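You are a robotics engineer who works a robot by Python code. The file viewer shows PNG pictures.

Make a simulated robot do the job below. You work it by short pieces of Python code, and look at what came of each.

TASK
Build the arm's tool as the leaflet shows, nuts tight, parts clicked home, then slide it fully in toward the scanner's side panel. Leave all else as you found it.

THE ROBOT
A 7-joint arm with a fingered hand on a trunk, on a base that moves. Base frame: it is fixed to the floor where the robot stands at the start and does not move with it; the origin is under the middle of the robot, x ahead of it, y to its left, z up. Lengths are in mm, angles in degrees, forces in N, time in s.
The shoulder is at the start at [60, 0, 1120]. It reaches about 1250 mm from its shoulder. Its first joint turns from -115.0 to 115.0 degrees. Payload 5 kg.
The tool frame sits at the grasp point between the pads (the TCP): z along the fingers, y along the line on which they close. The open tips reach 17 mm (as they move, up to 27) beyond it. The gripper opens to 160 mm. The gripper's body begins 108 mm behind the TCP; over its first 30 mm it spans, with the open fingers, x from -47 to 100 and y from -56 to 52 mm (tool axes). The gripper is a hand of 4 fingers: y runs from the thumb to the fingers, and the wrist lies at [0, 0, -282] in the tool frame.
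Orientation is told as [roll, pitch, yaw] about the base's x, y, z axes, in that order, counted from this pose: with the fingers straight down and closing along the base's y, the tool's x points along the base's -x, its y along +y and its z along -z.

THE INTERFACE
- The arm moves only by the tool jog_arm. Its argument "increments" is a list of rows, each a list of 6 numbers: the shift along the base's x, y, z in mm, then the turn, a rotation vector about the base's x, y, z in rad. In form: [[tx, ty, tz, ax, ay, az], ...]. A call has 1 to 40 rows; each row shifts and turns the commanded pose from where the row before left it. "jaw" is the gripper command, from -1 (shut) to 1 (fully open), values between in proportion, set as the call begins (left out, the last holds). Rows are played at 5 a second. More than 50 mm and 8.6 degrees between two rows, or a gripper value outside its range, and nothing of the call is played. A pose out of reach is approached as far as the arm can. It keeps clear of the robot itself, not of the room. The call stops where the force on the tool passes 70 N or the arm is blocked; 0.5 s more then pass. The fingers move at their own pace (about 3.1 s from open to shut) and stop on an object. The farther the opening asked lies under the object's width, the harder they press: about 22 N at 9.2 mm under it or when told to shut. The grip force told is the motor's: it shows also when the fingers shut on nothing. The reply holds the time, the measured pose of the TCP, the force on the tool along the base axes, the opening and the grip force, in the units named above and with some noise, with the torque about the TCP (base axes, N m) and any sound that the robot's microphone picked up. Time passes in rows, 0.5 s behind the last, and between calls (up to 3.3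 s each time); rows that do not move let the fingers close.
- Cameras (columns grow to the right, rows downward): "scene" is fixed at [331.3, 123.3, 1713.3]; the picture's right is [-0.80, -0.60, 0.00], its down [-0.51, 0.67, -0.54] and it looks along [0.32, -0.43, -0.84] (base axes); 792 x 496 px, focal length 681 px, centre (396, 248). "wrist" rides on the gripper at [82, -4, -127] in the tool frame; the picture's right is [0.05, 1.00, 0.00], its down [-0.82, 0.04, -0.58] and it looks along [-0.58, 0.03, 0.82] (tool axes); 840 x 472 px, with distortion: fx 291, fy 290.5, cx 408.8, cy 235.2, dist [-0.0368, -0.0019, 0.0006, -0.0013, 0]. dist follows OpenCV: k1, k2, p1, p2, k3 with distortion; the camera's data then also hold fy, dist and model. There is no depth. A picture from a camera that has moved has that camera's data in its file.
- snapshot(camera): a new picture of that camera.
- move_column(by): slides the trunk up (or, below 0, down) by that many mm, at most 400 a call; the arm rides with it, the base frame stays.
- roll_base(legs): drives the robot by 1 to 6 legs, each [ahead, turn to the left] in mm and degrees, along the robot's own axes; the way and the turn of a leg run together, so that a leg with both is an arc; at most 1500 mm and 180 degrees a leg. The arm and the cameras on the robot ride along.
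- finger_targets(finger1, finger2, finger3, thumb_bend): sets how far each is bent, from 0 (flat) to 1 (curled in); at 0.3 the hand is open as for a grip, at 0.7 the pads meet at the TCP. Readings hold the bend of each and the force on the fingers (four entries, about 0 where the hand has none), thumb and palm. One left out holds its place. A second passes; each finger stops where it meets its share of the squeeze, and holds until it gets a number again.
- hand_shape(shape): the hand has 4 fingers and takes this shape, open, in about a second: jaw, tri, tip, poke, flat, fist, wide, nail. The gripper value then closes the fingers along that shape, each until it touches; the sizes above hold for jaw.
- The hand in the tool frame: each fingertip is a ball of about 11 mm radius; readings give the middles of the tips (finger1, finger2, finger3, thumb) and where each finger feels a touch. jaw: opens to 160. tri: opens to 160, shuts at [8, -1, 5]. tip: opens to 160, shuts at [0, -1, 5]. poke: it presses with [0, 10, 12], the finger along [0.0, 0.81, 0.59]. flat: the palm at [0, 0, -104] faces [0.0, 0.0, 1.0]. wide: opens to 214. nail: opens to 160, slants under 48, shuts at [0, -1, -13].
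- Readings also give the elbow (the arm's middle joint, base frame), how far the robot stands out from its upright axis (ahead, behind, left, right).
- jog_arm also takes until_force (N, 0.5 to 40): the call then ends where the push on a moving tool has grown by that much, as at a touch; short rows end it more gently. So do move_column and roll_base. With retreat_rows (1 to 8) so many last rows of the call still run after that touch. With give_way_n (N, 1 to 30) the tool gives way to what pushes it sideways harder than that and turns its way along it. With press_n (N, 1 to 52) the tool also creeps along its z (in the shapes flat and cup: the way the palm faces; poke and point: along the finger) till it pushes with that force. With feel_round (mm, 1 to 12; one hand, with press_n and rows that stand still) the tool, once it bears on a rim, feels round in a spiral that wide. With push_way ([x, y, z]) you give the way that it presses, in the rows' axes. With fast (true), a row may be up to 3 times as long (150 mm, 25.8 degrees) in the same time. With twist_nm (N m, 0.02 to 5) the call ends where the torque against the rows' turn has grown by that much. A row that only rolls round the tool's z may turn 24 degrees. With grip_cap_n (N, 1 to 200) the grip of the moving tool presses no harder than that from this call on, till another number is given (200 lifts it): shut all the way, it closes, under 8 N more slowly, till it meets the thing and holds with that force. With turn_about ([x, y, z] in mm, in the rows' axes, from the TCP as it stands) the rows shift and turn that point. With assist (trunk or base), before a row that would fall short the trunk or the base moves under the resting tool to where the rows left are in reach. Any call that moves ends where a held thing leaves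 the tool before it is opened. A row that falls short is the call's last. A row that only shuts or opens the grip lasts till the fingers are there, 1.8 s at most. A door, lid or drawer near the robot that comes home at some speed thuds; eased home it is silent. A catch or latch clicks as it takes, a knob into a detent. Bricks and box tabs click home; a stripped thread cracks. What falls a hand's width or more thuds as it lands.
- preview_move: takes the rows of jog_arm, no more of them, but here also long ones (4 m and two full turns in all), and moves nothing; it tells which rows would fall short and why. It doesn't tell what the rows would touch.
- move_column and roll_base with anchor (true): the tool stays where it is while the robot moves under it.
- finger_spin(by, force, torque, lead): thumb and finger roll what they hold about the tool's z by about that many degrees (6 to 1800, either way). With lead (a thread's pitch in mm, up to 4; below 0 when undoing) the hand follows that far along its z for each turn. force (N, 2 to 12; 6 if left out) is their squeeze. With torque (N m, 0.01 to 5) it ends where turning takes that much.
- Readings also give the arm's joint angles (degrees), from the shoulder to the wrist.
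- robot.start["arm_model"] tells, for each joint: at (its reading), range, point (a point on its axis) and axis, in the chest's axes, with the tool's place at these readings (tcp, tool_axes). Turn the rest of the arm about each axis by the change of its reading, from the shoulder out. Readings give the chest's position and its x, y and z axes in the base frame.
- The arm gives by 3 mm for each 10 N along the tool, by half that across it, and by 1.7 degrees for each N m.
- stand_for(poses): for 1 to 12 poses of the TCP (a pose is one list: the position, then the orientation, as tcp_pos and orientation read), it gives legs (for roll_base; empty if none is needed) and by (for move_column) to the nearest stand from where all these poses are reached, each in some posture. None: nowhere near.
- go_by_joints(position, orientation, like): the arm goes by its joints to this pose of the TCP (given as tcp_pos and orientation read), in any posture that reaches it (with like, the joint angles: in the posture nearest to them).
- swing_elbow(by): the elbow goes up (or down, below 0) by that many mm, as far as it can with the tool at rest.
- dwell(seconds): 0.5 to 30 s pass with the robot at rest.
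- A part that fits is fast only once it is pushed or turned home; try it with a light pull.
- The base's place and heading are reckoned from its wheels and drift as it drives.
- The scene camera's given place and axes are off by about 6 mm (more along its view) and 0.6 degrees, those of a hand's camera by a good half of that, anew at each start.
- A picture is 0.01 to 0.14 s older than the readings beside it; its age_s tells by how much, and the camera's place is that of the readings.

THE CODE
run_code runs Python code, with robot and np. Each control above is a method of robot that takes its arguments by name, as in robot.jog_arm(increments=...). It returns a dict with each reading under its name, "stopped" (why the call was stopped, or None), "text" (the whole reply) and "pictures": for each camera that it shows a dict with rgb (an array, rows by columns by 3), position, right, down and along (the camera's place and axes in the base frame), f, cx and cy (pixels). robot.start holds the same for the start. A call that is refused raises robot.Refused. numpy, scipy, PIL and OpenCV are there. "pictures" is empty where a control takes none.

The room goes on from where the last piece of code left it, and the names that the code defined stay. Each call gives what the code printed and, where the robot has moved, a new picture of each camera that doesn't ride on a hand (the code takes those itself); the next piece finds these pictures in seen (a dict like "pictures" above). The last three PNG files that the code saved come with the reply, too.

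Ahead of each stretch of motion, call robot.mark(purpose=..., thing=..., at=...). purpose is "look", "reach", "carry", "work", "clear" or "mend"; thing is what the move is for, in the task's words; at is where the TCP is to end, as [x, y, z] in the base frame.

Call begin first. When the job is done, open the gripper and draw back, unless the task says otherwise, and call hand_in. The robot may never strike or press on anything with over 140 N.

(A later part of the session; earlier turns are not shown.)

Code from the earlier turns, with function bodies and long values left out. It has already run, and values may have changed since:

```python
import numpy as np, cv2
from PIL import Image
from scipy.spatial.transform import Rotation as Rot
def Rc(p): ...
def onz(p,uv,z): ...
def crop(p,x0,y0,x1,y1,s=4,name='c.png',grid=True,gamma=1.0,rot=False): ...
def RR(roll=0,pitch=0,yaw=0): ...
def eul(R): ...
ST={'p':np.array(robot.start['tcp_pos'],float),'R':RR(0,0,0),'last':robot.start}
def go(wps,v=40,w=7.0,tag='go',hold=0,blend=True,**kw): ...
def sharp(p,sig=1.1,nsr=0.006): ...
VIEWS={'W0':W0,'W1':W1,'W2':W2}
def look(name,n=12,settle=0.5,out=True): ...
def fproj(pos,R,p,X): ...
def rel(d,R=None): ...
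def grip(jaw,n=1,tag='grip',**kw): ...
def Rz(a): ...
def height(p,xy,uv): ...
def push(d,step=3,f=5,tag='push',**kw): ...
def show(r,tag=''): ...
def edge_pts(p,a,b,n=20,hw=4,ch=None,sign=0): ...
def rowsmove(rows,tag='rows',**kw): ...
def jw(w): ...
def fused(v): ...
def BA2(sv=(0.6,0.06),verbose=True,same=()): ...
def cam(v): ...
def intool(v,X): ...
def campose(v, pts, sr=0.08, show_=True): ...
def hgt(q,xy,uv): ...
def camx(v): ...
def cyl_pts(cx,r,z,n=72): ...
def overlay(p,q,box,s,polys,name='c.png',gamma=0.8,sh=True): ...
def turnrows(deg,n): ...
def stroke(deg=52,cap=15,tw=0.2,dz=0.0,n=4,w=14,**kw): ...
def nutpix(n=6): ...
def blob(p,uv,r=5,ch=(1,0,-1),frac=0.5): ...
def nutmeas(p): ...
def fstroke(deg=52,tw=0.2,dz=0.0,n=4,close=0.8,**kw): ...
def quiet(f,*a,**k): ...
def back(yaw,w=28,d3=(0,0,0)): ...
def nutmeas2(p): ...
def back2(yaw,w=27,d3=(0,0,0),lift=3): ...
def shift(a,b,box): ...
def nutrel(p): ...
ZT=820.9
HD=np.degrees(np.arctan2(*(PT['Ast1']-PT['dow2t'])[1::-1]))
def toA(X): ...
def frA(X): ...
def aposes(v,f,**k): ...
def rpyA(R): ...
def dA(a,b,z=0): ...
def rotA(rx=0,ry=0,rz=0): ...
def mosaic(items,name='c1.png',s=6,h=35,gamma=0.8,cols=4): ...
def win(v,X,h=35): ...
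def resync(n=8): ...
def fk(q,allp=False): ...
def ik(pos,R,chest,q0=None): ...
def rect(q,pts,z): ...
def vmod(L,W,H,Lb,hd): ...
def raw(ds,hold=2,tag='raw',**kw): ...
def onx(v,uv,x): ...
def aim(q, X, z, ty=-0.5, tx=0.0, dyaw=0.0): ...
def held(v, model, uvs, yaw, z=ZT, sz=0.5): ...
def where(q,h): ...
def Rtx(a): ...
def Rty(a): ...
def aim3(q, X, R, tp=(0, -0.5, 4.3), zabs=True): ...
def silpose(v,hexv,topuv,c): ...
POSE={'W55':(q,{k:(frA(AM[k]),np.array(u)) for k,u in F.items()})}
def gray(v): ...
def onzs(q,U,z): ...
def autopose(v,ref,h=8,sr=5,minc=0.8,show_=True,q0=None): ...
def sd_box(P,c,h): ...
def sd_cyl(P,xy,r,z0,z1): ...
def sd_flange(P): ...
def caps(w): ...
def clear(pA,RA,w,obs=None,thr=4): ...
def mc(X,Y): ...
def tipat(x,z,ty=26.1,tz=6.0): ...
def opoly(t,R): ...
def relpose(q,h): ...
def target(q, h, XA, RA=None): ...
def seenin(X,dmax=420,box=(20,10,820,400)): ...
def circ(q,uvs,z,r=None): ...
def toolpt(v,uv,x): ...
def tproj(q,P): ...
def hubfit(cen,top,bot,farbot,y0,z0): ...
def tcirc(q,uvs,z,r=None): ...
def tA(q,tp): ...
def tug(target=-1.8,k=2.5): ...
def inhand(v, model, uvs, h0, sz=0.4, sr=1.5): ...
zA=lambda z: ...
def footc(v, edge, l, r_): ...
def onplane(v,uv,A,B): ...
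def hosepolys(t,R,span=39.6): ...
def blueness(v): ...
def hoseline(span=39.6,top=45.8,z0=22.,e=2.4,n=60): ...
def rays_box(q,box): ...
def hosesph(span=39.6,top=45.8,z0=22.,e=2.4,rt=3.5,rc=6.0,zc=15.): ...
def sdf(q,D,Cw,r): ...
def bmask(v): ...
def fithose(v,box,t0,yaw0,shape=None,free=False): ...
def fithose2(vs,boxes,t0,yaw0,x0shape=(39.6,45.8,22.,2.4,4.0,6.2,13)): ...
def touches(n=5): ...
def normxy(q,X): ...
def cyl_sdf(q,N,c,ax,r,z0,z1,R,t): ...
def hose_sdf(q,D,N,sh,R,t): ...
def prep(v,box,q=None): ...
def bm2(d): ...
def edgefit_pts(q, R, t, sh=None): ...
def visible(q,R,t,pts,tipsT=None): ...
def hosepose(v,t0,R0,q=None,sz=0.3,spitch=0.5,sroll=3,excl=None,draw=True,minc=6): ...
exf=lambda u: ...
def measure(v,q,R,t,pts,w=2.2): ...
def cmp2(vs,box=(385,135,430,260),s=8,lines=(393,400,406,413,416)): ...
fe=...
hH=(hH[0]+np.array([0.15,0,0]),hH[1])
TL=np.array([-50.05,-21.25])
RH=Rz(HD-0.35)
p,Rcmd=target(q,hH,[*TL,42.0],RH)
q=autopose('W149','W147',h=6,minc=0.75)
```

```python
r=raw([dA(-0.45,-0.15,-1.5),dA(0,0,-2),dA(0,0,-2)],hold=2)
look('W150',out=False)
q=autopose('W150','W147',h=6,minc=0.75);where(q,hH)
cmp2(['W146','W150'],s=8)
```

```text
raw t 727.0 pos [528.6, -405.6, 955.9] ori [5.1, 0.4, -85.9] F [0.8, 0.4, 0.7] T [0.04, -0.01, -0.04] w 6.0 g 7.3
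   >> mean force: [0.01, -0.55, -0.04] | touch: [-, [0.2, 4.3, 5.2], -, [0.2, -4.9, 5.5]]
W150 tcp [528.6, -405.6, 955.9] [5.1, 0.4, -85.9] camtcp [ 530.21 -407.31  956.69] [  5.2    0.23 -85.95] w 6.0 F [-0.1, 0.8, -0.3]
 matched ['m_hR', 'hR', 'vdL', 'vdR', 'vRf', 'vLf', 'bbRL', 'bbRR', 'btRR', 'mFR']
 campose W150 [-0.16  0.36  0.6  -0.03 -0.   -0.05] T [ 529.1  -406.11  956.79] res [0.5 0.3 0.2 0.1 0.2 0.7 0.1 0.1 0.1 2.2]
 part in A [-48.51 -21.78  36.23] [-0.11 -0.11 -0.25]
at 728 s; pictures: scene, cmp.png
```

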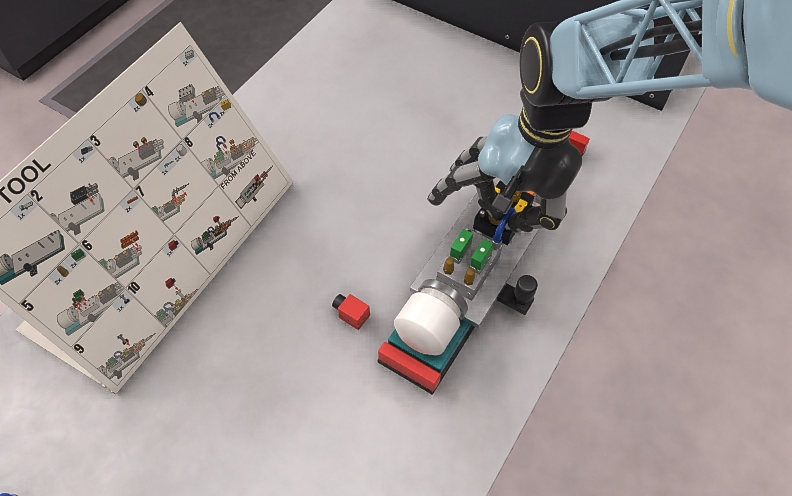

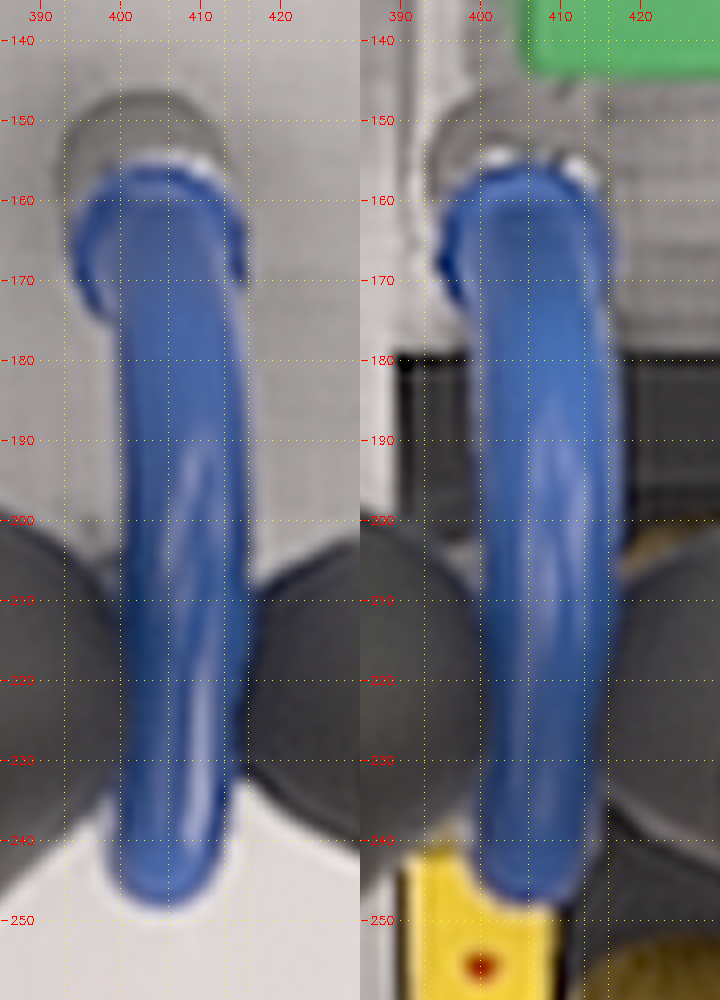

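```python
r=raw([dA(-0.4,0.25,-1.5),dA(0,0,-1.5)],hold=2)
look('W151',out=False)
q=autopose('W151','W147',h=6,minc=0.75);where(q,hH)
cmp2(['W146','W151'],s=8)
```

```text
raw t 728.4 pos [528.7, -404.7, 953.5] ori [5.1, 0.4, -85.9] F [-0.4, 0.4, -1.2] T [0.01, 0.07, 0.0] w 6.0 g 7.1
   >> mean force: [0.31, -0.35, -0.29] | touch: [-, [-0.1, 4.0, 4.8], -, [0.3, -5.5, 5.2]]
W151 tcp [528.7, -404.7, 953.6] [5.1, 0.4, -85.9] camtcp [ 528.32 -403.99  954.13] [  5.2    0.41 -86.15] w 6.0 F [0.2, 0.5, -0.3]
 matched ['m_hR', 'hR', 'vdL', 'vdR', 'vRf', 'vLf', 'bbRL', 'bbRR', 'btRR', 'mFR']
 campose W151 [ 0.46 -0.76  0.5  -0.1  -0.02  0.01] T [ 529.03 -405.36  954.45] res [0.4 0.9 0.1 0.3 0.5 2.  0.3 0.2 0.1 1.1]
 part in A [-49.29 -21.78  33.88] [-0.1  -0.07 -0.32]
at 729 s; pictures: scene, cmp.png
```

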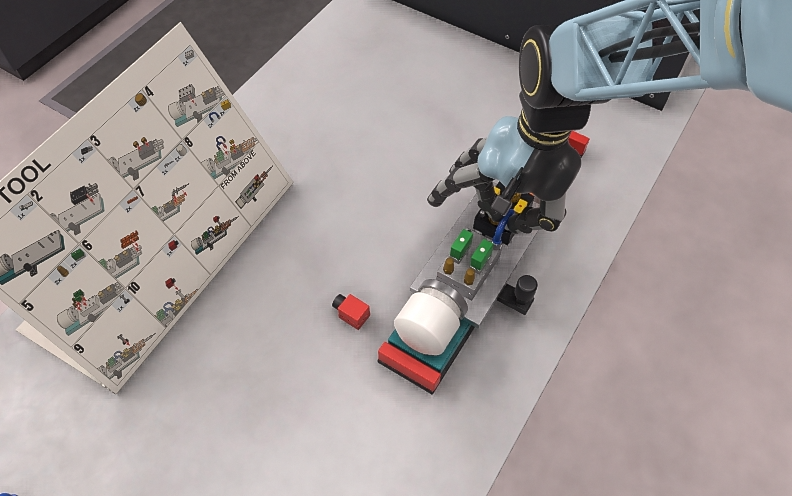

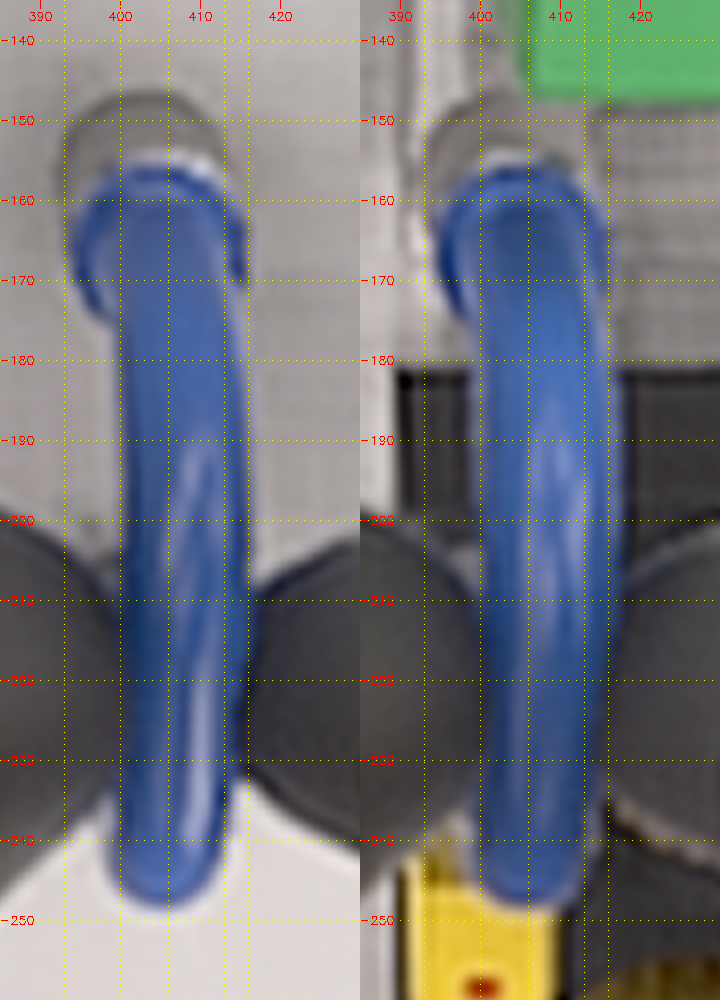

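```python
robot.mark(purpose='work',thing='blue hose',at=[528.7,-404.7,948.0])
r=push(dA(0,0.2,-14),step=1.5,f=13,grip_cap_n=200)
look('W152',out=False)
print(ST['last']['text'])
q=autopose('W152','W147',h=6,minc=0.75);where(q,hH)
cmp2(['W146','W152'],s=8)
```

```text
push t 731.5 pos [528.8, -404.2, 948.7] ori [5.2, 0.2, -85.9] F [0.2, 1.6, 3.8] T [0.02, -0.02, 0.02] w 4.9 g 22.3
   >> touch: [-, [-0.3, 5.2, 4.5], -, [0.3, -3.4, 3.5]] | heard: snap | stopped in row 10: the force on the tool changed by as much as was asked; the commanded pose now lies on the row's line, as far along as the tool got
W152 tcp [528.7, -404.0, 948.7] [5.2, 0.2, -85.9] camtcp [ 529.88 -404.92  947.69] [  5.24   0.3  -85.88] w 4.9 F [1.9, -0.7, 4.0]
clock: 732.0
tcp_pos: [528.7, -404.0, 948.7]
orientation: [5.2, 0.2, -85.9]
force: [1.9, -0.7, 4.0]
mean force: [-0.18, 0.57, 3.53]
torque: [0.01, -0.03, -0.01]
gripper_width: 4.9
grip_force: 22.0
shape: tip
bend: [0.26, 0.7, 0.26, 0.69]
finger forces: [0.0, 20.5, 0.0, 0.0, 19.9, 0.0]
fingertips: [[30.3, 95.4, 4.8], [-0.5, 12.2, 6.1], [-30.0, 95.4, 3.2], [-0.6, -14.0, 3.5]]
touch: [-, [0.2, 4.6, 5.3], -, [0.6, -4.0, 3.8]]
joint angles: [42.4, 28.8, 2.6, 108.2, 4.0, 39.5, -47.5]
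elbow: [237.8, -188.7, 1538.0]
trunk travel left (down, up): [-475.0, 515.0]
robot x, y, heading: [-29.6, -3.9, -0.2]
stands out: [672.0, 310.0, 350.0, 473.0]
chest position: [-31.6, -0.7, 1120.7]
chest axes: [[1.0, -0.0032, 0.0], [0.0032, 1.0, 0.0001], [0.0, -0.0001, 1.0]]
 matched ['m_hR', 'vdL', 'vdR', 'vRf', 'vLf', 'bbRL', 'bbRR', 'btRR', 'mFR']
 campose W152 [ 0.03 -0.61  0.41 -0.02  0.   -0.02] T [ 529.22 -405.07  949.1 ] res [0.5 0.4 0.2 0.2 0.4 0.1 0.1 0.2 1.7]
 part in A [-49.51 -21.52  28.54] [-0.06 -0.13 -0.19]
at 732 s; pictures: scene, cmp.png
```

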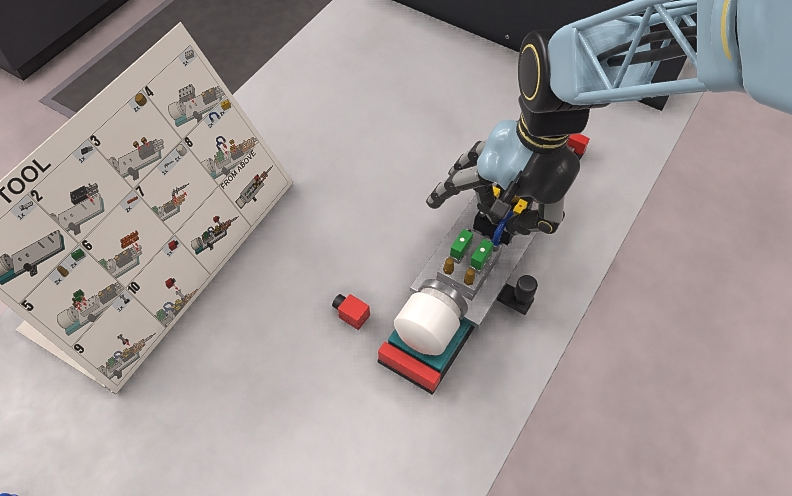

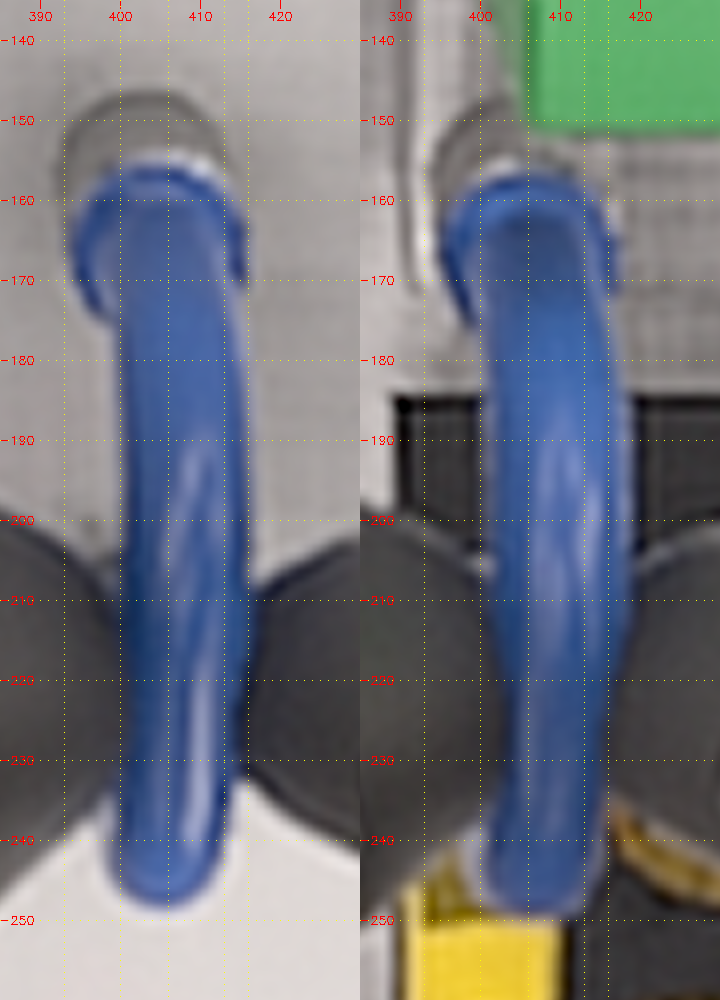

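```python
r=tug(target=-1.8,k=2.5)
print(r['text'][:300])
```

```text
unload t 732.8 pos [528.8, -404.1, 948.7] ori [5.2, 0.2, -85.9] F [0.3, 0.2, 3.5] T [0.03, -0.05, -0.01] w 4.9 g 21.9
   >> mean force: [0.15, 0.21, 3.01] | touch: [-, [-0.4, 5.3, 5.2], -, [0.8, -4.3, 3.6]]
tug t 733.6 pos [528.9, -404.1, 949.2] ori [5.1, 0.3, -85.9] F [-0.6, -0.1, -1.7] T [0.03, -0.02, 0.01] w 4.9 g 22.2
   >> mean force: [-0.11, 0.21, -0.67] | touch: [-, [0.3, 4.5, 4.0], -, [0.2, -3.5, 4.1]]
tug t 734.3 pos [528.9, -404.1, 949.1] ori [5.1, 0.3, -85.9] F [0.2, 0.3, -2.0] T [-0.01, 0.02, -0.02] w 5.0 g 22.5
   >> mean force: [0.02, 0.6, -1.33] | touch: [-, [0.3, 4.4, 5.6], -, [-0.5, -3.9, 4.3]]
clock: 734.3
tcp_pos: [528.9, -404.1, 949.1]
orientation: [5.1, 0.3, -85.9]
force: [0.2, 0.3, -2.0]
mean force: [0.02, 0.6, -1.33]
torque: [-0.01, 0.02, -0.02]
gripper_width: 5.0
grip_force: 22.5
shape: tip
bend: [0.27, 0.7, 0.27, 0.69]
finger forces: [0.1, 20.5, 0.0, 0.1, 20.5, 0.0]
fingertips: [[2
at 734 s; pictures: scene
```

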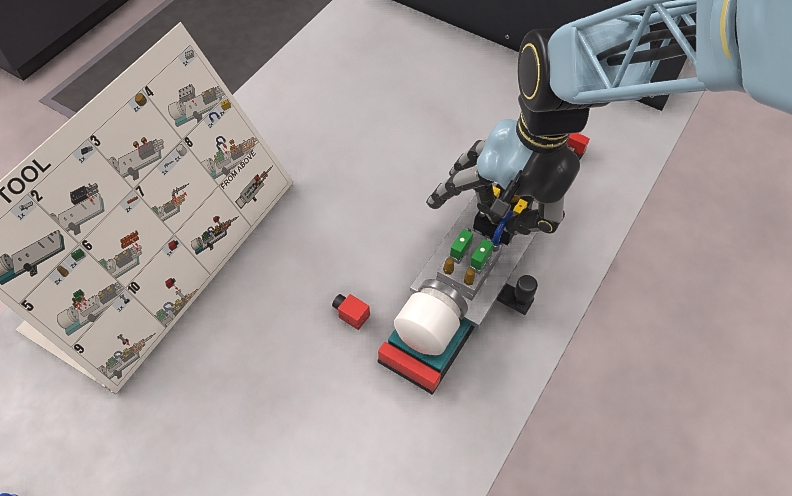

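```python
robot.mark(purpose='clear',thing='blue hose',at=[529,-404,1000])
r=raw([[0,0,-0.4],[0,0,0]],hold=0,jaw=jw(24))
H2=np.array([824.5,263.8,ZT+43.0]);R14=RR(5,0,-99.3)
ph=H2-R14@np.array([0,-0.7,5.3])+[0,0,42]
p0=ST['p'].copy()
r=go([(p0+[0,0,35],None),(p0+[15,45,62],None)],v=40)
robot.mark(purpose='reach',thing='second blue hose',at=list(map(float,ph-[0,0,42])))
r=go([(np.array([640,-110,1015.]),RR(5,0,-92)),(np.array([745,160,975.]),R14),(ph+[-8,-10,22],R14),(ph,R14)],v=45,hold=1)
look('W153')
crop(sharp(VIEWS['W153']),360,110,450,220,9,'c.png')
```

```text
raw t 736.2 pos [529.0, -403.5, 950.4] ori [5.1, 0.3, -85.9] F [0.8, -0.4, 0.3] T [-0.01, 0.04, 0.0] w 24.7 g 0.0
go t 737.7 pos [543.7, -358.3, 1013.4] ori [5.1, 0.2, -85.9] F [-0.2, 0.0, -0.3] T [0.04, -0.02, 0.0] w 24.7 g 0.1
   err [-2.34  0.45 -1.06] q [38.4, 22.7, 2.8, 108.5, 3.3, 45.0, -42.4]
go t 742.4 pos [821.5, 265.1, 907.4] ori [5.0, -0.1, -99.8] F [-0.3, -0.7, 0.2] T [-0.01, -0.02, -0.01] w 24.7 g 0.0
   err [-3.23  1.34 -3.84] q [-18.6, 49.5, 1.6, 74.6, -4.7, 51.5, 31.9]
W153 tcp [821.6, 264.9, 907.4] [5.0, -0.1, -99.8] camtcp [821.4  263.02 907.22] [  5.15   0.12 -99.72] w 24.7 F [-1.6, 0.6, -0.8]
at 743 s; pictures: scene, w.png, c.png
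```

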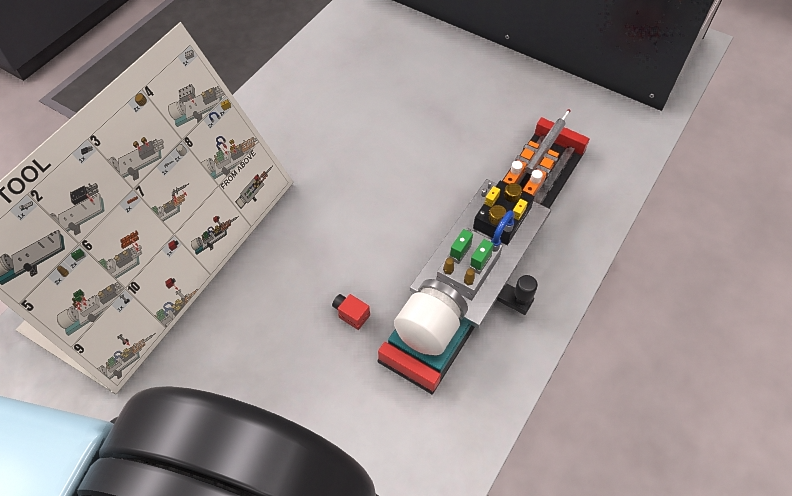

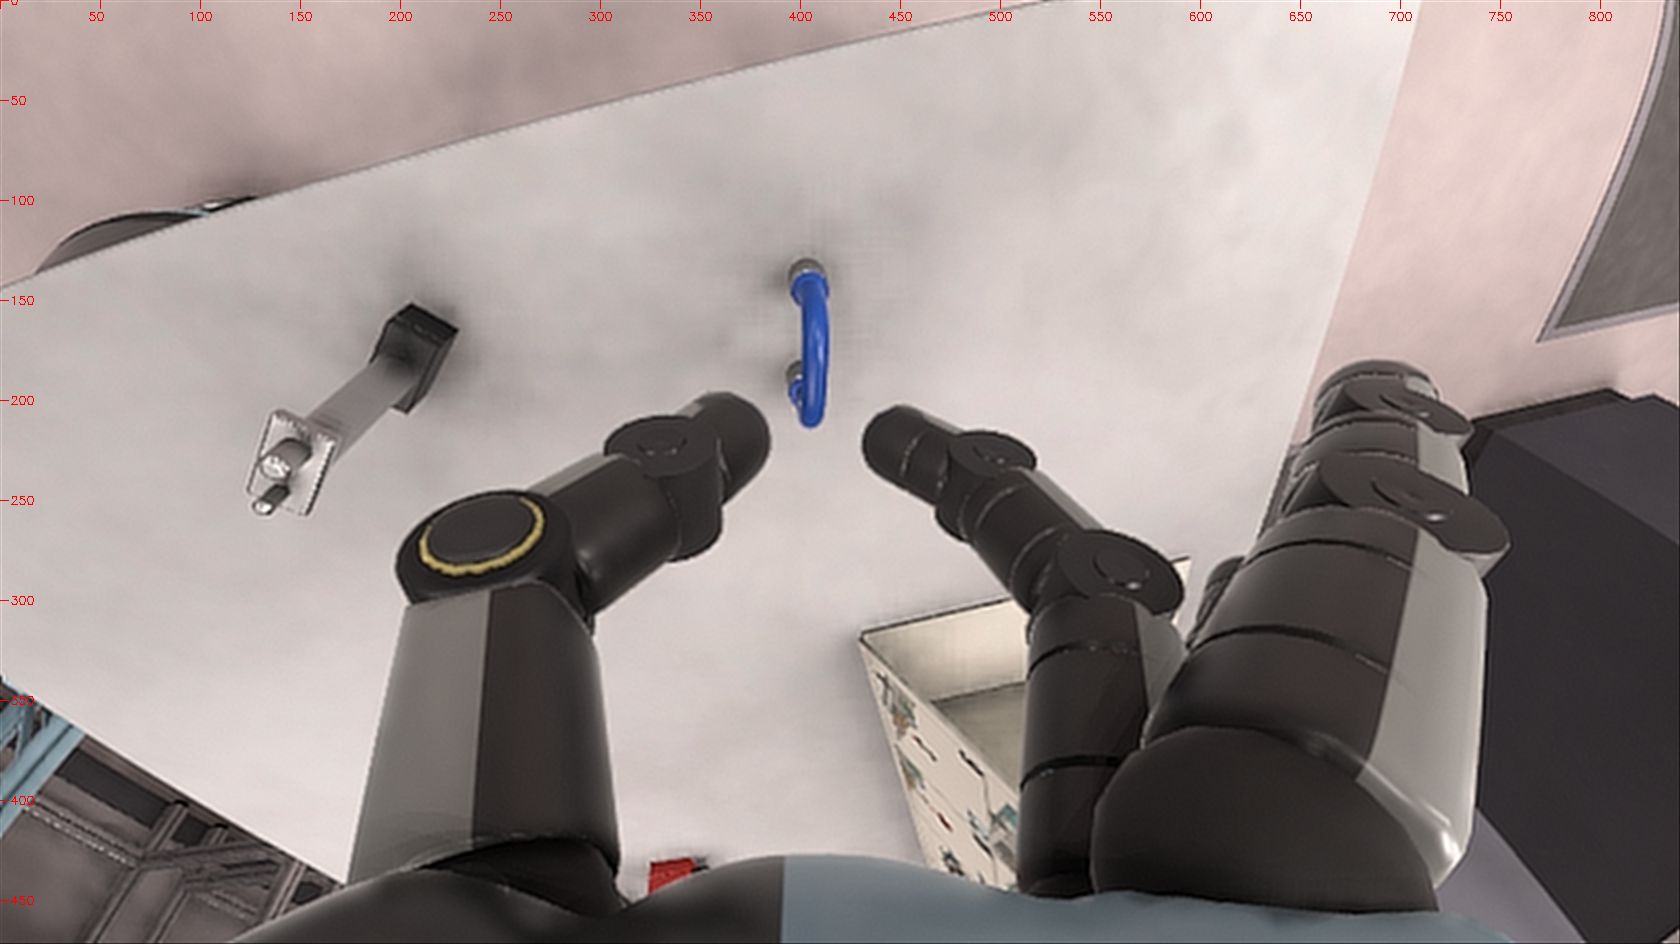

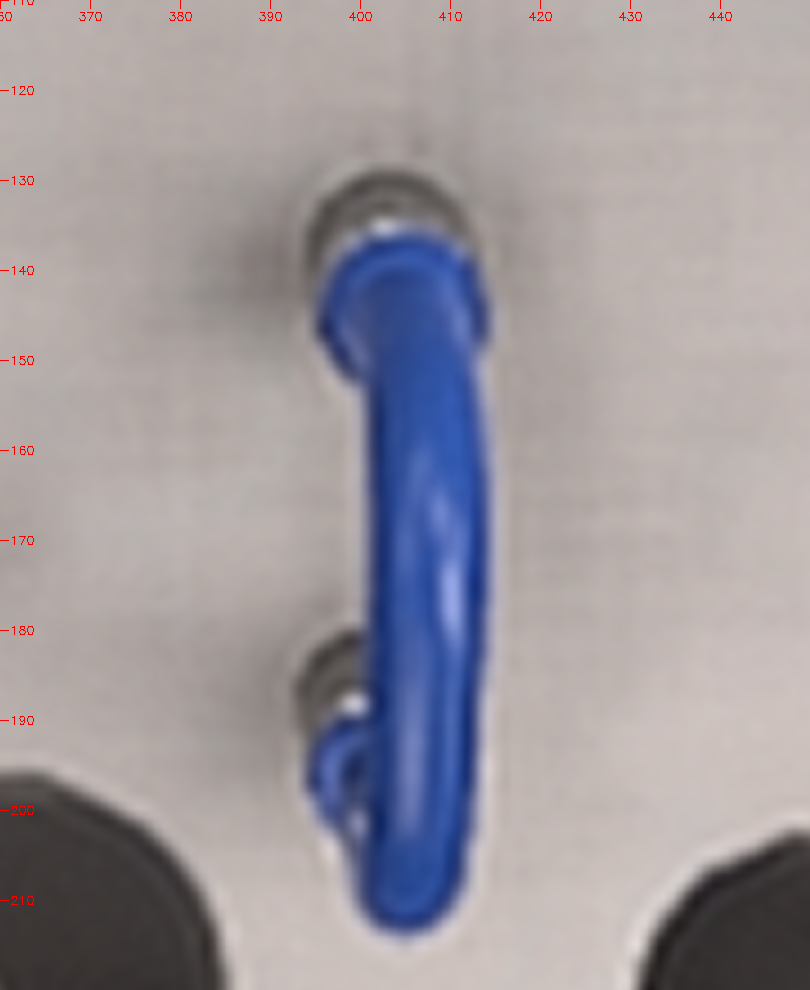

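```python
q=cam('W153');print(q['T'],eul(q['TR']))
x=fithose('W153',(388,128,422,220),[824.5,263.8],-99.3,free=True)
t,R=hosepose('W153',np.r_[x[:2],ZT],Rz(x[2]),sz=0.3,spitch=0.1,sroll=0.15)
print(t,np.degrees(Rot.from_matrix(R).as_euler('xyz')))
```

```text
[821.51 264.06 907.49] [  5.09   0.03 -99.76]
W153 [824.34 263.04 -99.83   4.03   6.24  14.34] rms 0.06641418749907461
W153 d [-0.09 -0.11 -0.46 -0.05 -0.07  0.4   0.15  0.42  0.41] sd [0.08 0.32 0.6  0.11 0.14 0.14] n 67 rms 0.25 | in tool [-0.7  -4.84 86.96]
[824.25 262.93 820.44] [ -0.05  -0.07 -99.43]
at 743 s; pictures: fit.png, fit_W153.png
```

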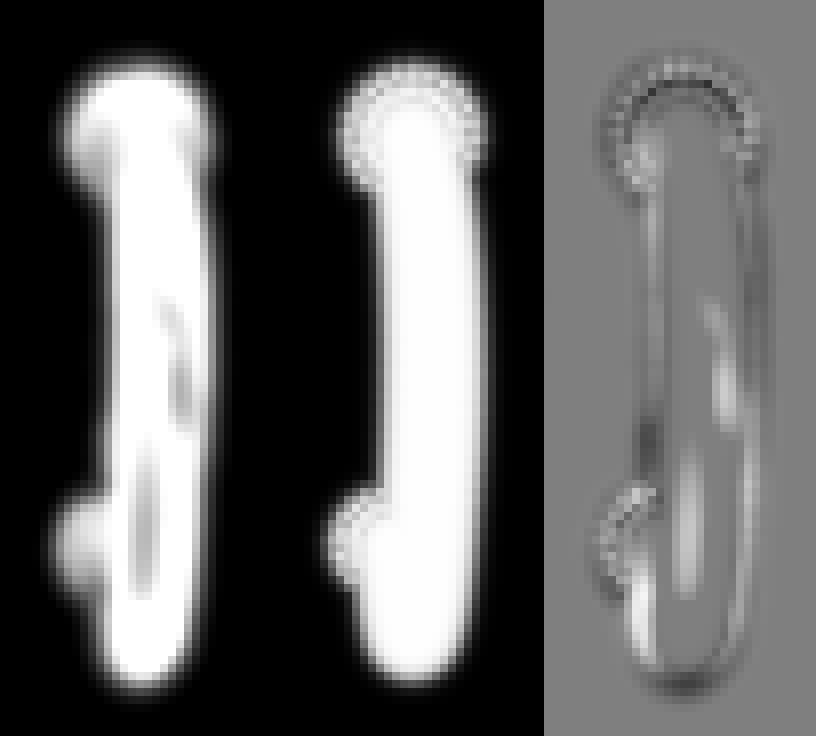

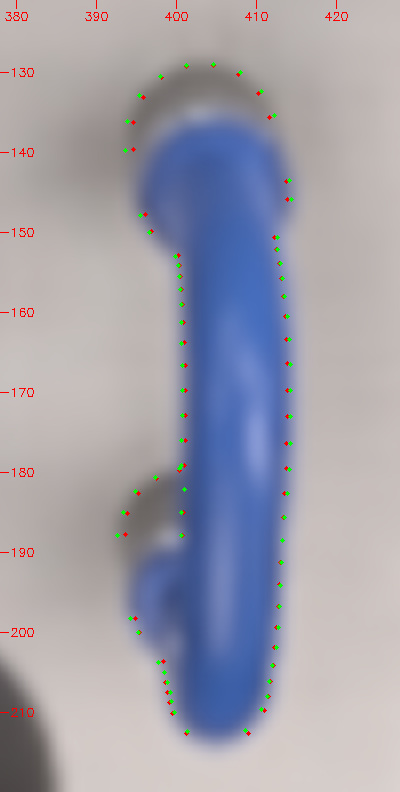

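```python
p=aim3(q,[824.25,263.1,ZT],q['TR'],(0,-4.3,48.2));print(p-ST['p'])
r=go([(p,None)],v=35,jaw=jw(17),hold=1)
look('W154',out=False)
q=cam('W154');print(q['T'],eul(q['TR']))
t,R=hosepose('W154',np.r_[824.25,263.1,ZT],Rz(-99.45),sz=0.3,spitch=0.1,sroll=0.15,excl=lambda u:(205<u[1]<236 and u[0]<401),draw=False)
print(t,np.degrees(Rot.from_matrix(R).as_euler('xyz')))
cmp2(['W146','W154'],box=(380,135,435,260),s=8)
```

```text
[  2.74  -0.98 -38.2 ]
go t 744.1 pos [824.2, 262.9, 871.6] ori [5.0, -0.1, -99.8] F [0.2, 0.0, -0.5] T [0.02, 0.01, -0.02] w 15.2 g 0.0
   err [-3.27  0.12 -1.44] q [-18.5, 52.1, 1.5, 74.7, -4.8, 48.8, 31.8]
W154 tcp [824.2, 262.9, 871.8] [5.0, -0.1, -99.8] camtcp [825.01 262.13 870.88] [  5.16   0.08 -99.73] w 17.0 F [1.3, -0.5, -0.7]
[824.57 262.55 871.78] [  5.1    0.01 -99.76]
W154 d [ 0.8  -0.23 -0.02 -0.03 -0.04  0.23  0.16  0.34  0.35] sd [0.08 0.23 0.27 0.11 0.11 0.14] n 54 rms 0.23 | in tool [ 0.39 -4.11 50.73]
[825.05 262.87 820.88] [ -0.03  -0.04 -99.22]
at 745 s; pictures: scene, cmp.png
```

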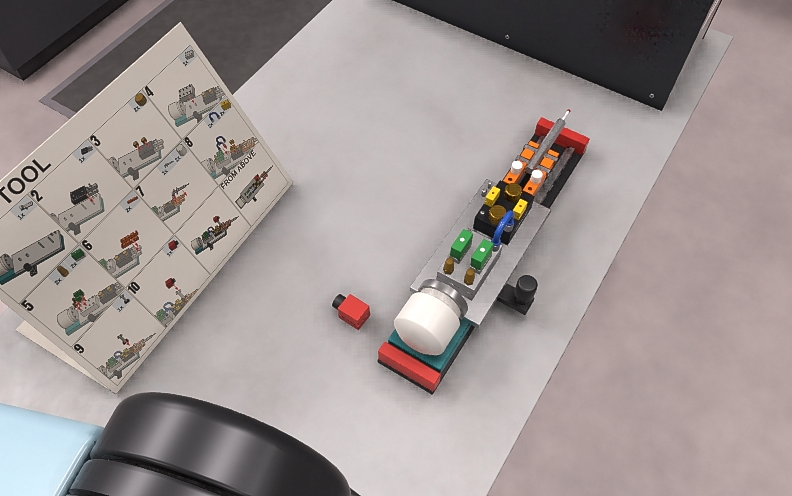

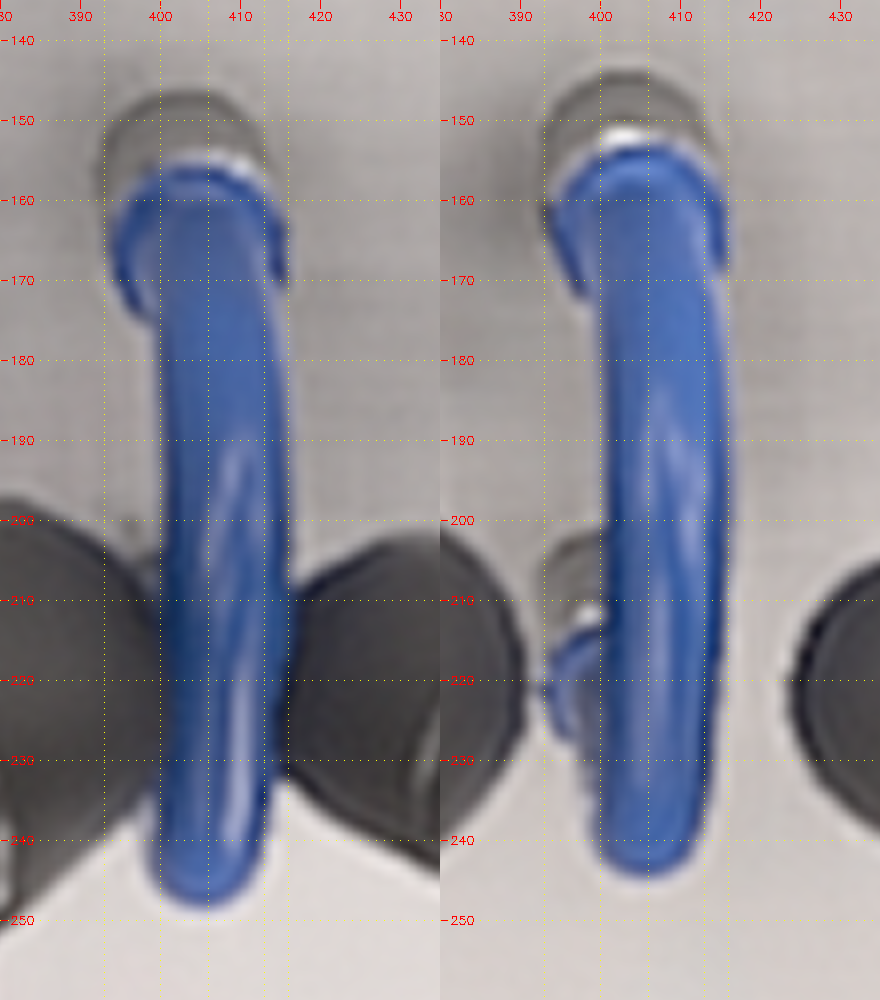

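```python
r=raw([[0,0,-1.3],[0,0,-1.2]],hold=1)
r=grip(-1,n=1,grip_cap_n=7)
touches(1)
look('W155',settle=0,out=False)
q=cam('W155');print(q['T'],eul(q['TR']))
t,R=hosepose('W155',np.r_[825,262.9,ZT],Rz(-99.3),sz=0.3,spitch=0.1,excl=exf,draw=False)
print(t,np.degrees(Rot.from_matrix(R).as_euler('xyz')))
cmp2(['W146','W155'],box=(380,135,435,260),s=8)
```

```text
raw t 745.5 pos [825.0, 262.9, 868.1] ori [5.0, -0.1, -99.8] F [0.2, 0.5, -0.6] T [0.0, -0.03, 0.0] w 17.1 g 0.2
grip t 746.8 pos [824.9, 262.9, 868.0] ori [5.0, -0.1, -99.8] F [0.1, 0.2, 0.0] T [0.0, -0.01, -0.01] w 5.4 g 7.3
   >> mean force: [-0.21, -0.24, 0.06] | touch: [-, [-0.1, 5.0, 4.6], -, [-0.1, -4.7, 4.3]]
   tips [[29.4, 114.3, -7.1], [-0.1, 13.0, 6.0], [-29.6, 114.0, -6.1], [0.4, -13.3, 3.7]] ff [0.0, 6.2, 0.1, 0.0, 6.3, 0.1]
[None, [-0.1, 4.6, 4.1], None, [0.0, -4.0, 4.1]]
finger [-0.1  4.6  4.1] [0. 0. 0.] thumb [ 0.  -4.   4.1] [0. 0. 0.] tips [[ -0.1  13.    6. ]
 [  0.4 -13.3   3.7]] 5.4 [0.1, 6.4, 0.0, 0.0, 6.4, 0.1]
W155 tcp [825.0, 262.8, 868.1] [5.0, -0.1, -99.8] camtcp [824.69 262.78 867.52] [  5.25   0.21 -99.7 ] w 5.4 F [0.5, -0.6, 0.7]
[824.86 262.79 868.13] [  5.15   0.09 -99.74]
W155 d [-0.8  -0.26 -0.27 -2.08 -0.02 -0.31  0.22  0.46  0.33] sd [0.11 0.3  0.41 0.17 0.1  0.16] n 38 rms 0.2 | in tool [-0.34 -4.89 47.25]
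[824.2  262.64 820.63] [ -2.08  -0.02 -99.61]
at 747 s; pictures: scene, cmp.png
```

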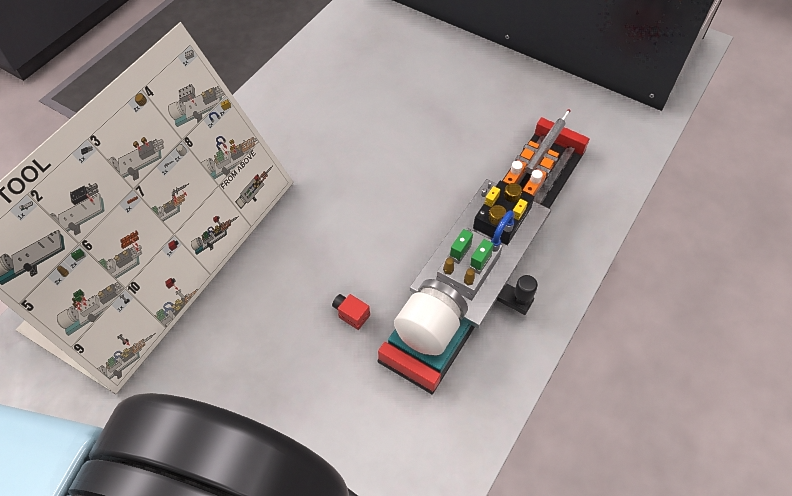

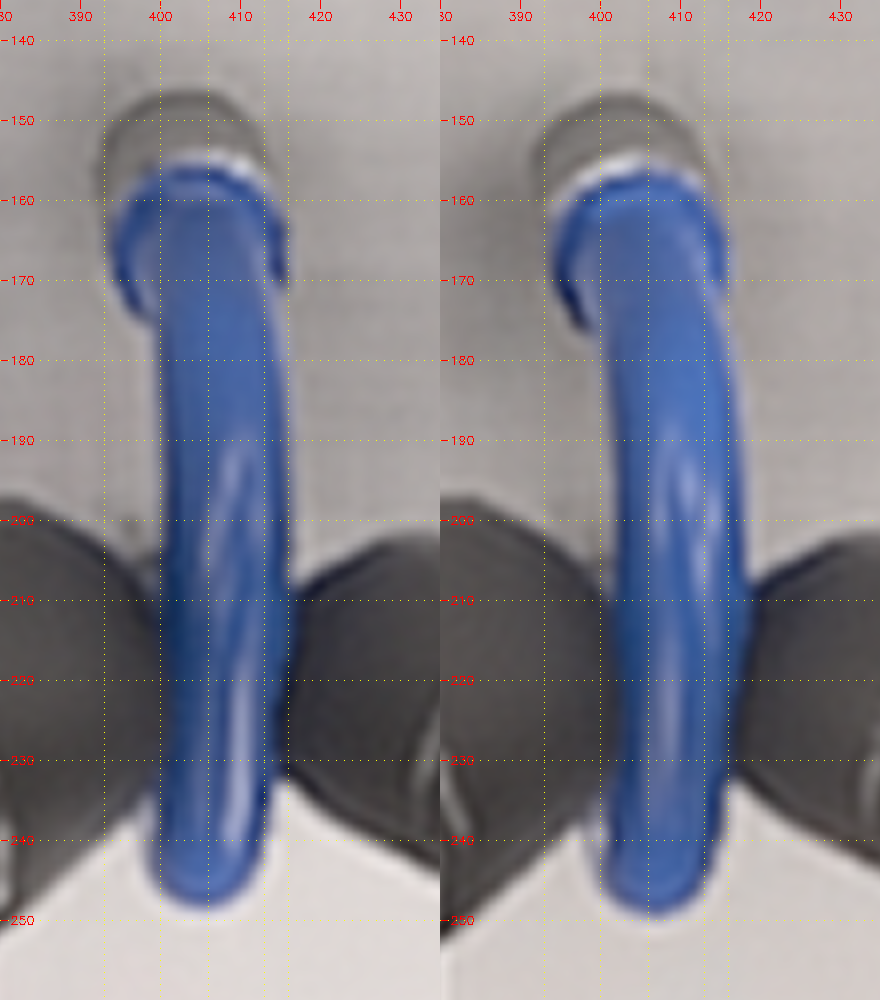

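```python
hH2=((t-q['position'])@Rc(q),Rc(q).T@R)
TR_=np.array([-49.7,20.75])
p,Rcmd=target(q,hH2,[*TR_,39+22],RH);print(p,eul(Rcmd))
# the arm's offset near the assembly differs from the one here: use the one seen with hose 1
off_here=q['T']-ST['p'];off_there=np.array([-1.6,0.3,-1.2]);p=p+off_here-off_there;print(off_here,p)
robot.mark(purpose='carry',thing='second blue hose',at=list(map(float,p-[0,0,32])))
p0=ST['p'].copy()
wps=[(p0+[0,0,30],None),(np.array([795,235,950.]),None),(np.array([735,150,1000.]),RR(5.5,0,-97)),(np.array([620,-200,1015.]),Rcmd),(p+[3,14,22],Rcmd),(p,Rcmd)]
r=go(wps,v=42,hold=1)
look('W156')
q=autopose('W156','W147',h=6,minc=0.7);where(cam('W156'),hH2);where(q,hH2)
crop(sharp(VIEWS['W156']),300,70,500,270,5,'c.png',gamma=0.8)
cmp2(['W155','W156'],s=8)
def cent(v):
    a=VIEWS[v]['rgb'].astype(float);c=a[...,2]-a[...,0]
    return np.round([float((np.clip(c[y,390:424]-25,0,25)*np.arange(390,424)).sum()/np.clip(c[y,390:424]-25,0,25).sum()) for y in (160,164,168,176,182,188,200,215,225,240,244)],2)
print(cent('W155'));print(cent('W156')-cent('W155'))
```

```text
[ 573.03 -401.2   983.85] [  7.08   0.01 -85.43]
[-2.61  0.01 -2.41] [ 572.02 -401.49  982.64]
go t 752.4 pos [570.7, -401.6, 978.2] ori [7.4, -0.1, -85.9] F [0.3, 0.7, -0.9] T [-0.02, 0.0, -0.01] w 5.5 g 7.3
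   >> touch: [-, [0.2, 5.5, 4.8], -, [-0.2, -4.7, 3.5]]
   err [-1.32 -0.11 -4.44] q [40.8, 28.5, 3.1, 104.0, 5.0, 42.0, -45.9]
W156 tcp [570.6, -401.6, 978.4] [7.4, -0.2, -85.9] camtcp [ 570.06 -402.41  977.82] [  7.43   0.01 -85.89] w 5.5 F [-0.9, 0.0, -0.3]
 matched ['hR', 'vdL', 'vdR', 'vRf', 'btRR']
 campose W156 [ 0.61  0.04 -1.38  0.02  0.03 -0.05] T [ 570.83 -401.91  977.01] res [1.  0.2 0.8 0.2 4.3]
 part in A [-48.77  20.78  57.99] [ 0.19 -0.19 -0.37]
 part in A [-48.81  21.22  56.57] [ 0.16 -0.17 -0.42]
[405.11 405.15 405.53 407.67 409.08 409.77 410.32 410.24 409.71 407.72 407.14]
[-0.58 -0.65 -0.74 -0.34 -0.22 -0.26 -0.23  0.23  0.02  0.31  0.5 ]
at 753 s; pictures: scene, w.png, c.png, cmp.png
```

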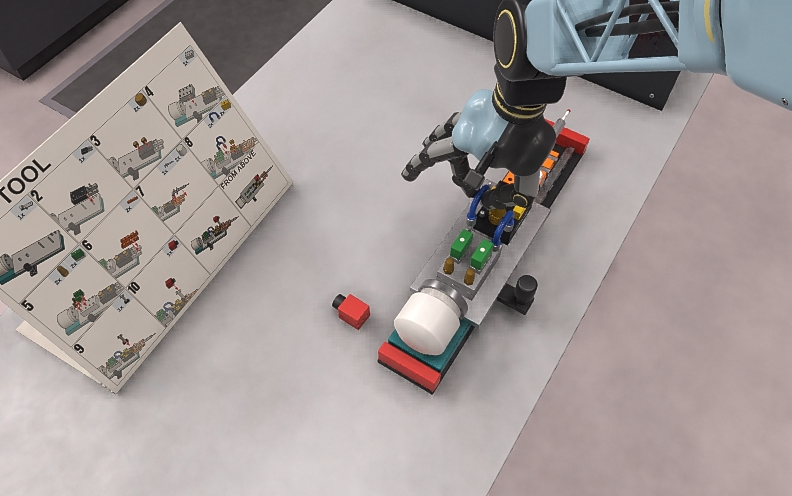

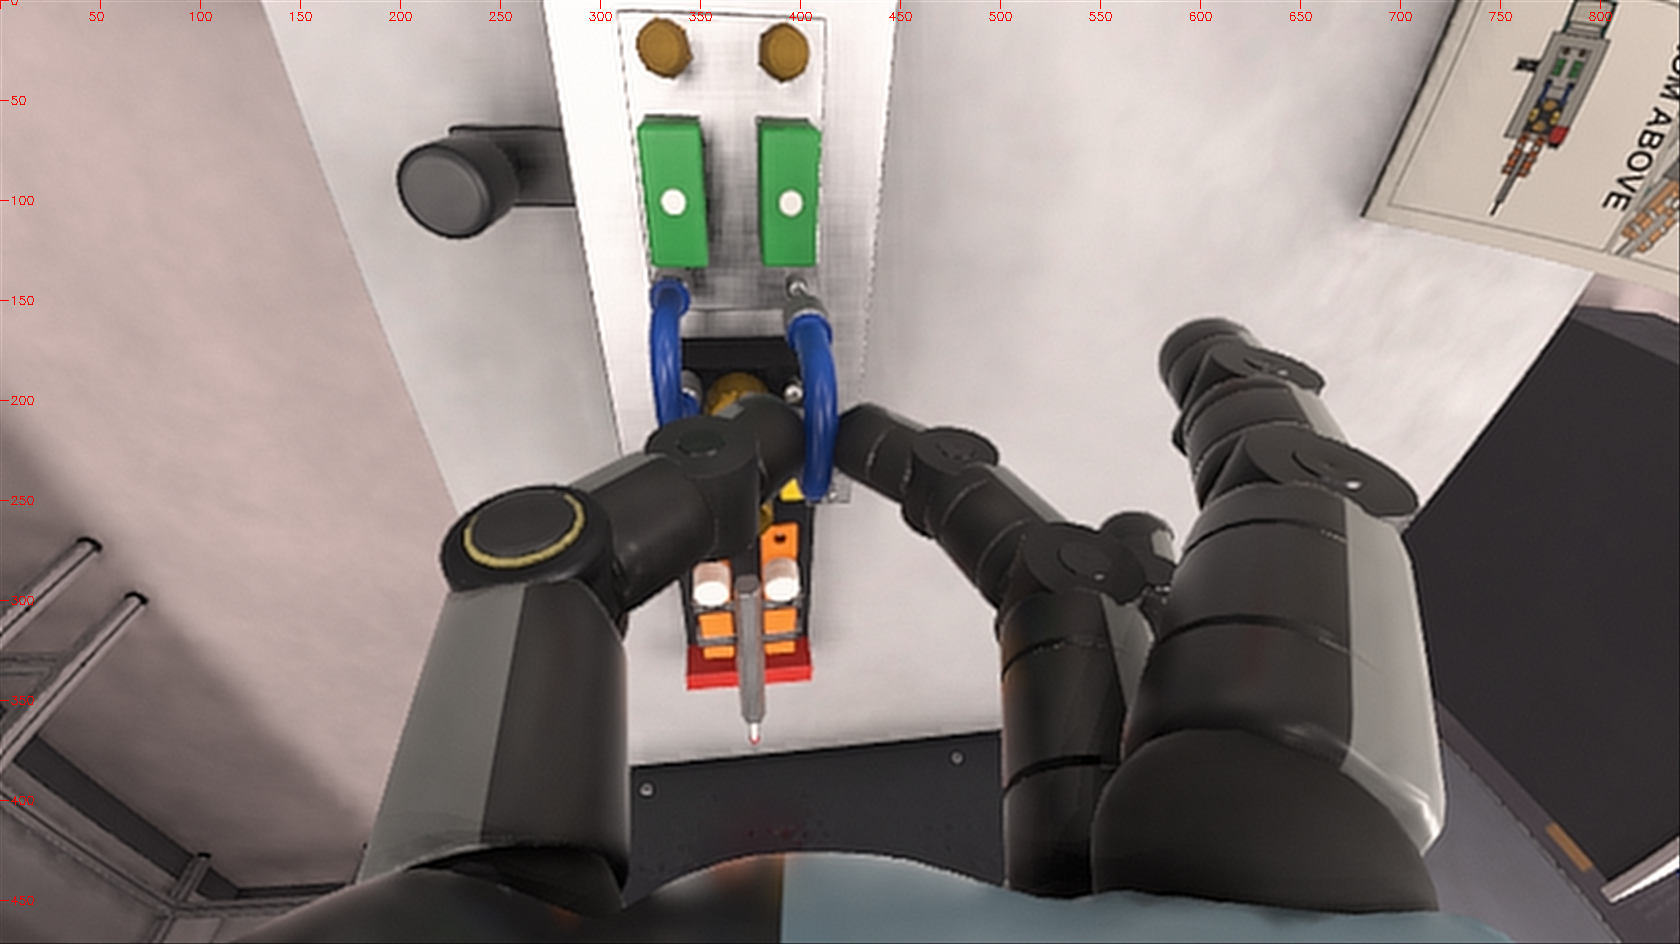

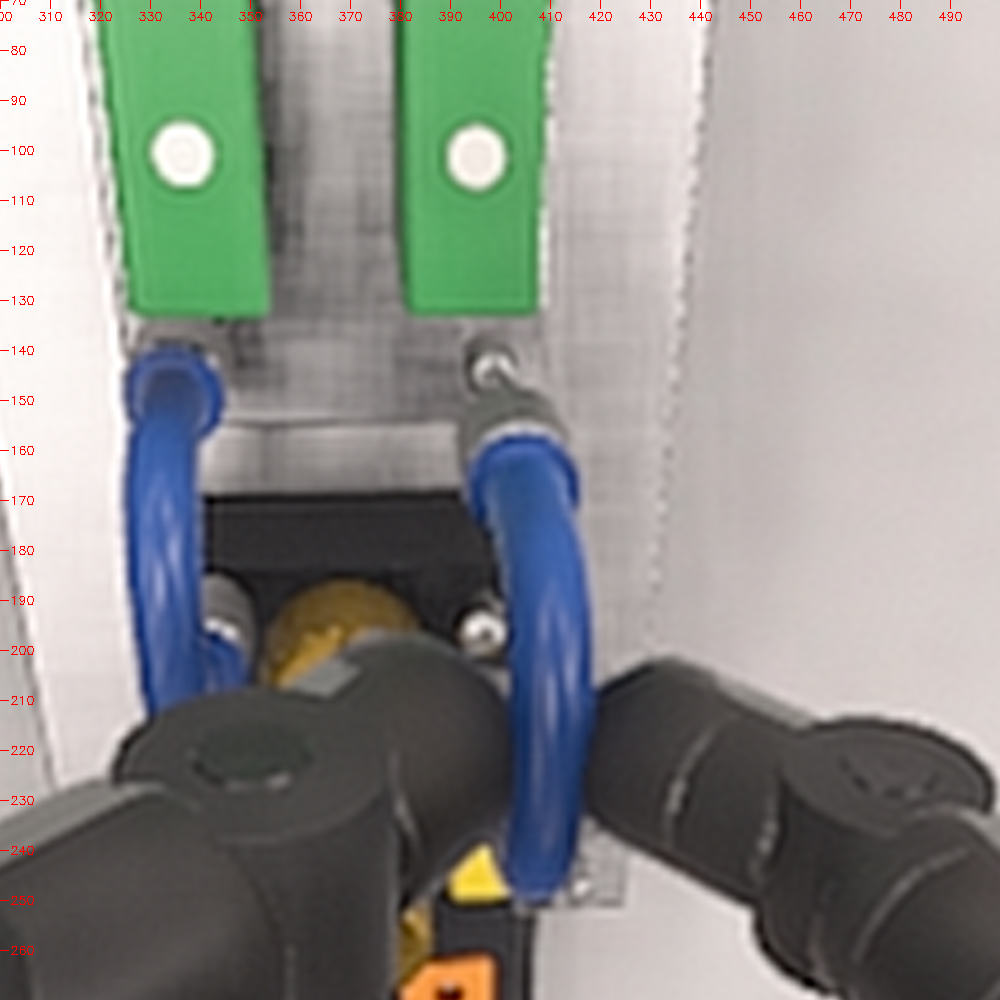

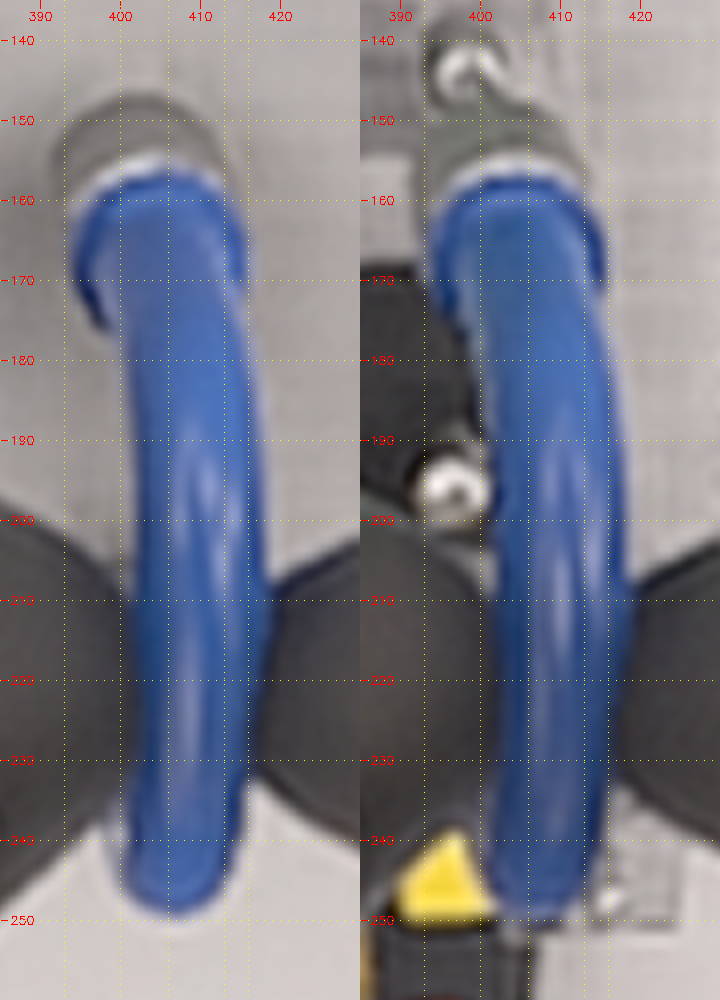

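```python
q=cam('W156')
for u in [(398.7,144.2),(397.2,196.8)]: print(toA(onz(q,u,zA(39))))
q7=POSE['W147'][0]
for k,u in [('vdL',(336.6,100.8)),('vdR',(395.3,101.3))]: print(k,toA(POSE['W147'][1][k][0]),toA(onz(q,u,zA(61.5))))
f=mosaic([('W156',frA([-69.5,20.9,39])),('W156',frA([-29.5,20.6,39]))],s=16,h=13,cols=2,gamma=0.9)
```

```text
[-70.39  20.66  39.  ]
[-30.54  20.5   39.  ]
vdL [-101.66  -14.86   61.5 ] [-101.44  -15.45   61.5 ]
vdR [-102.06   16.52   61.5 ] [-101.7    15.89   61.5 ]
0 W156 (np.int64(386), np.int64(133), np.int64(412), np.int64(159))
1 W156 (np.int64(384), np.int64(185), np.int64(410), np.int64(211))
at 753 s; pictures: c1.png
```

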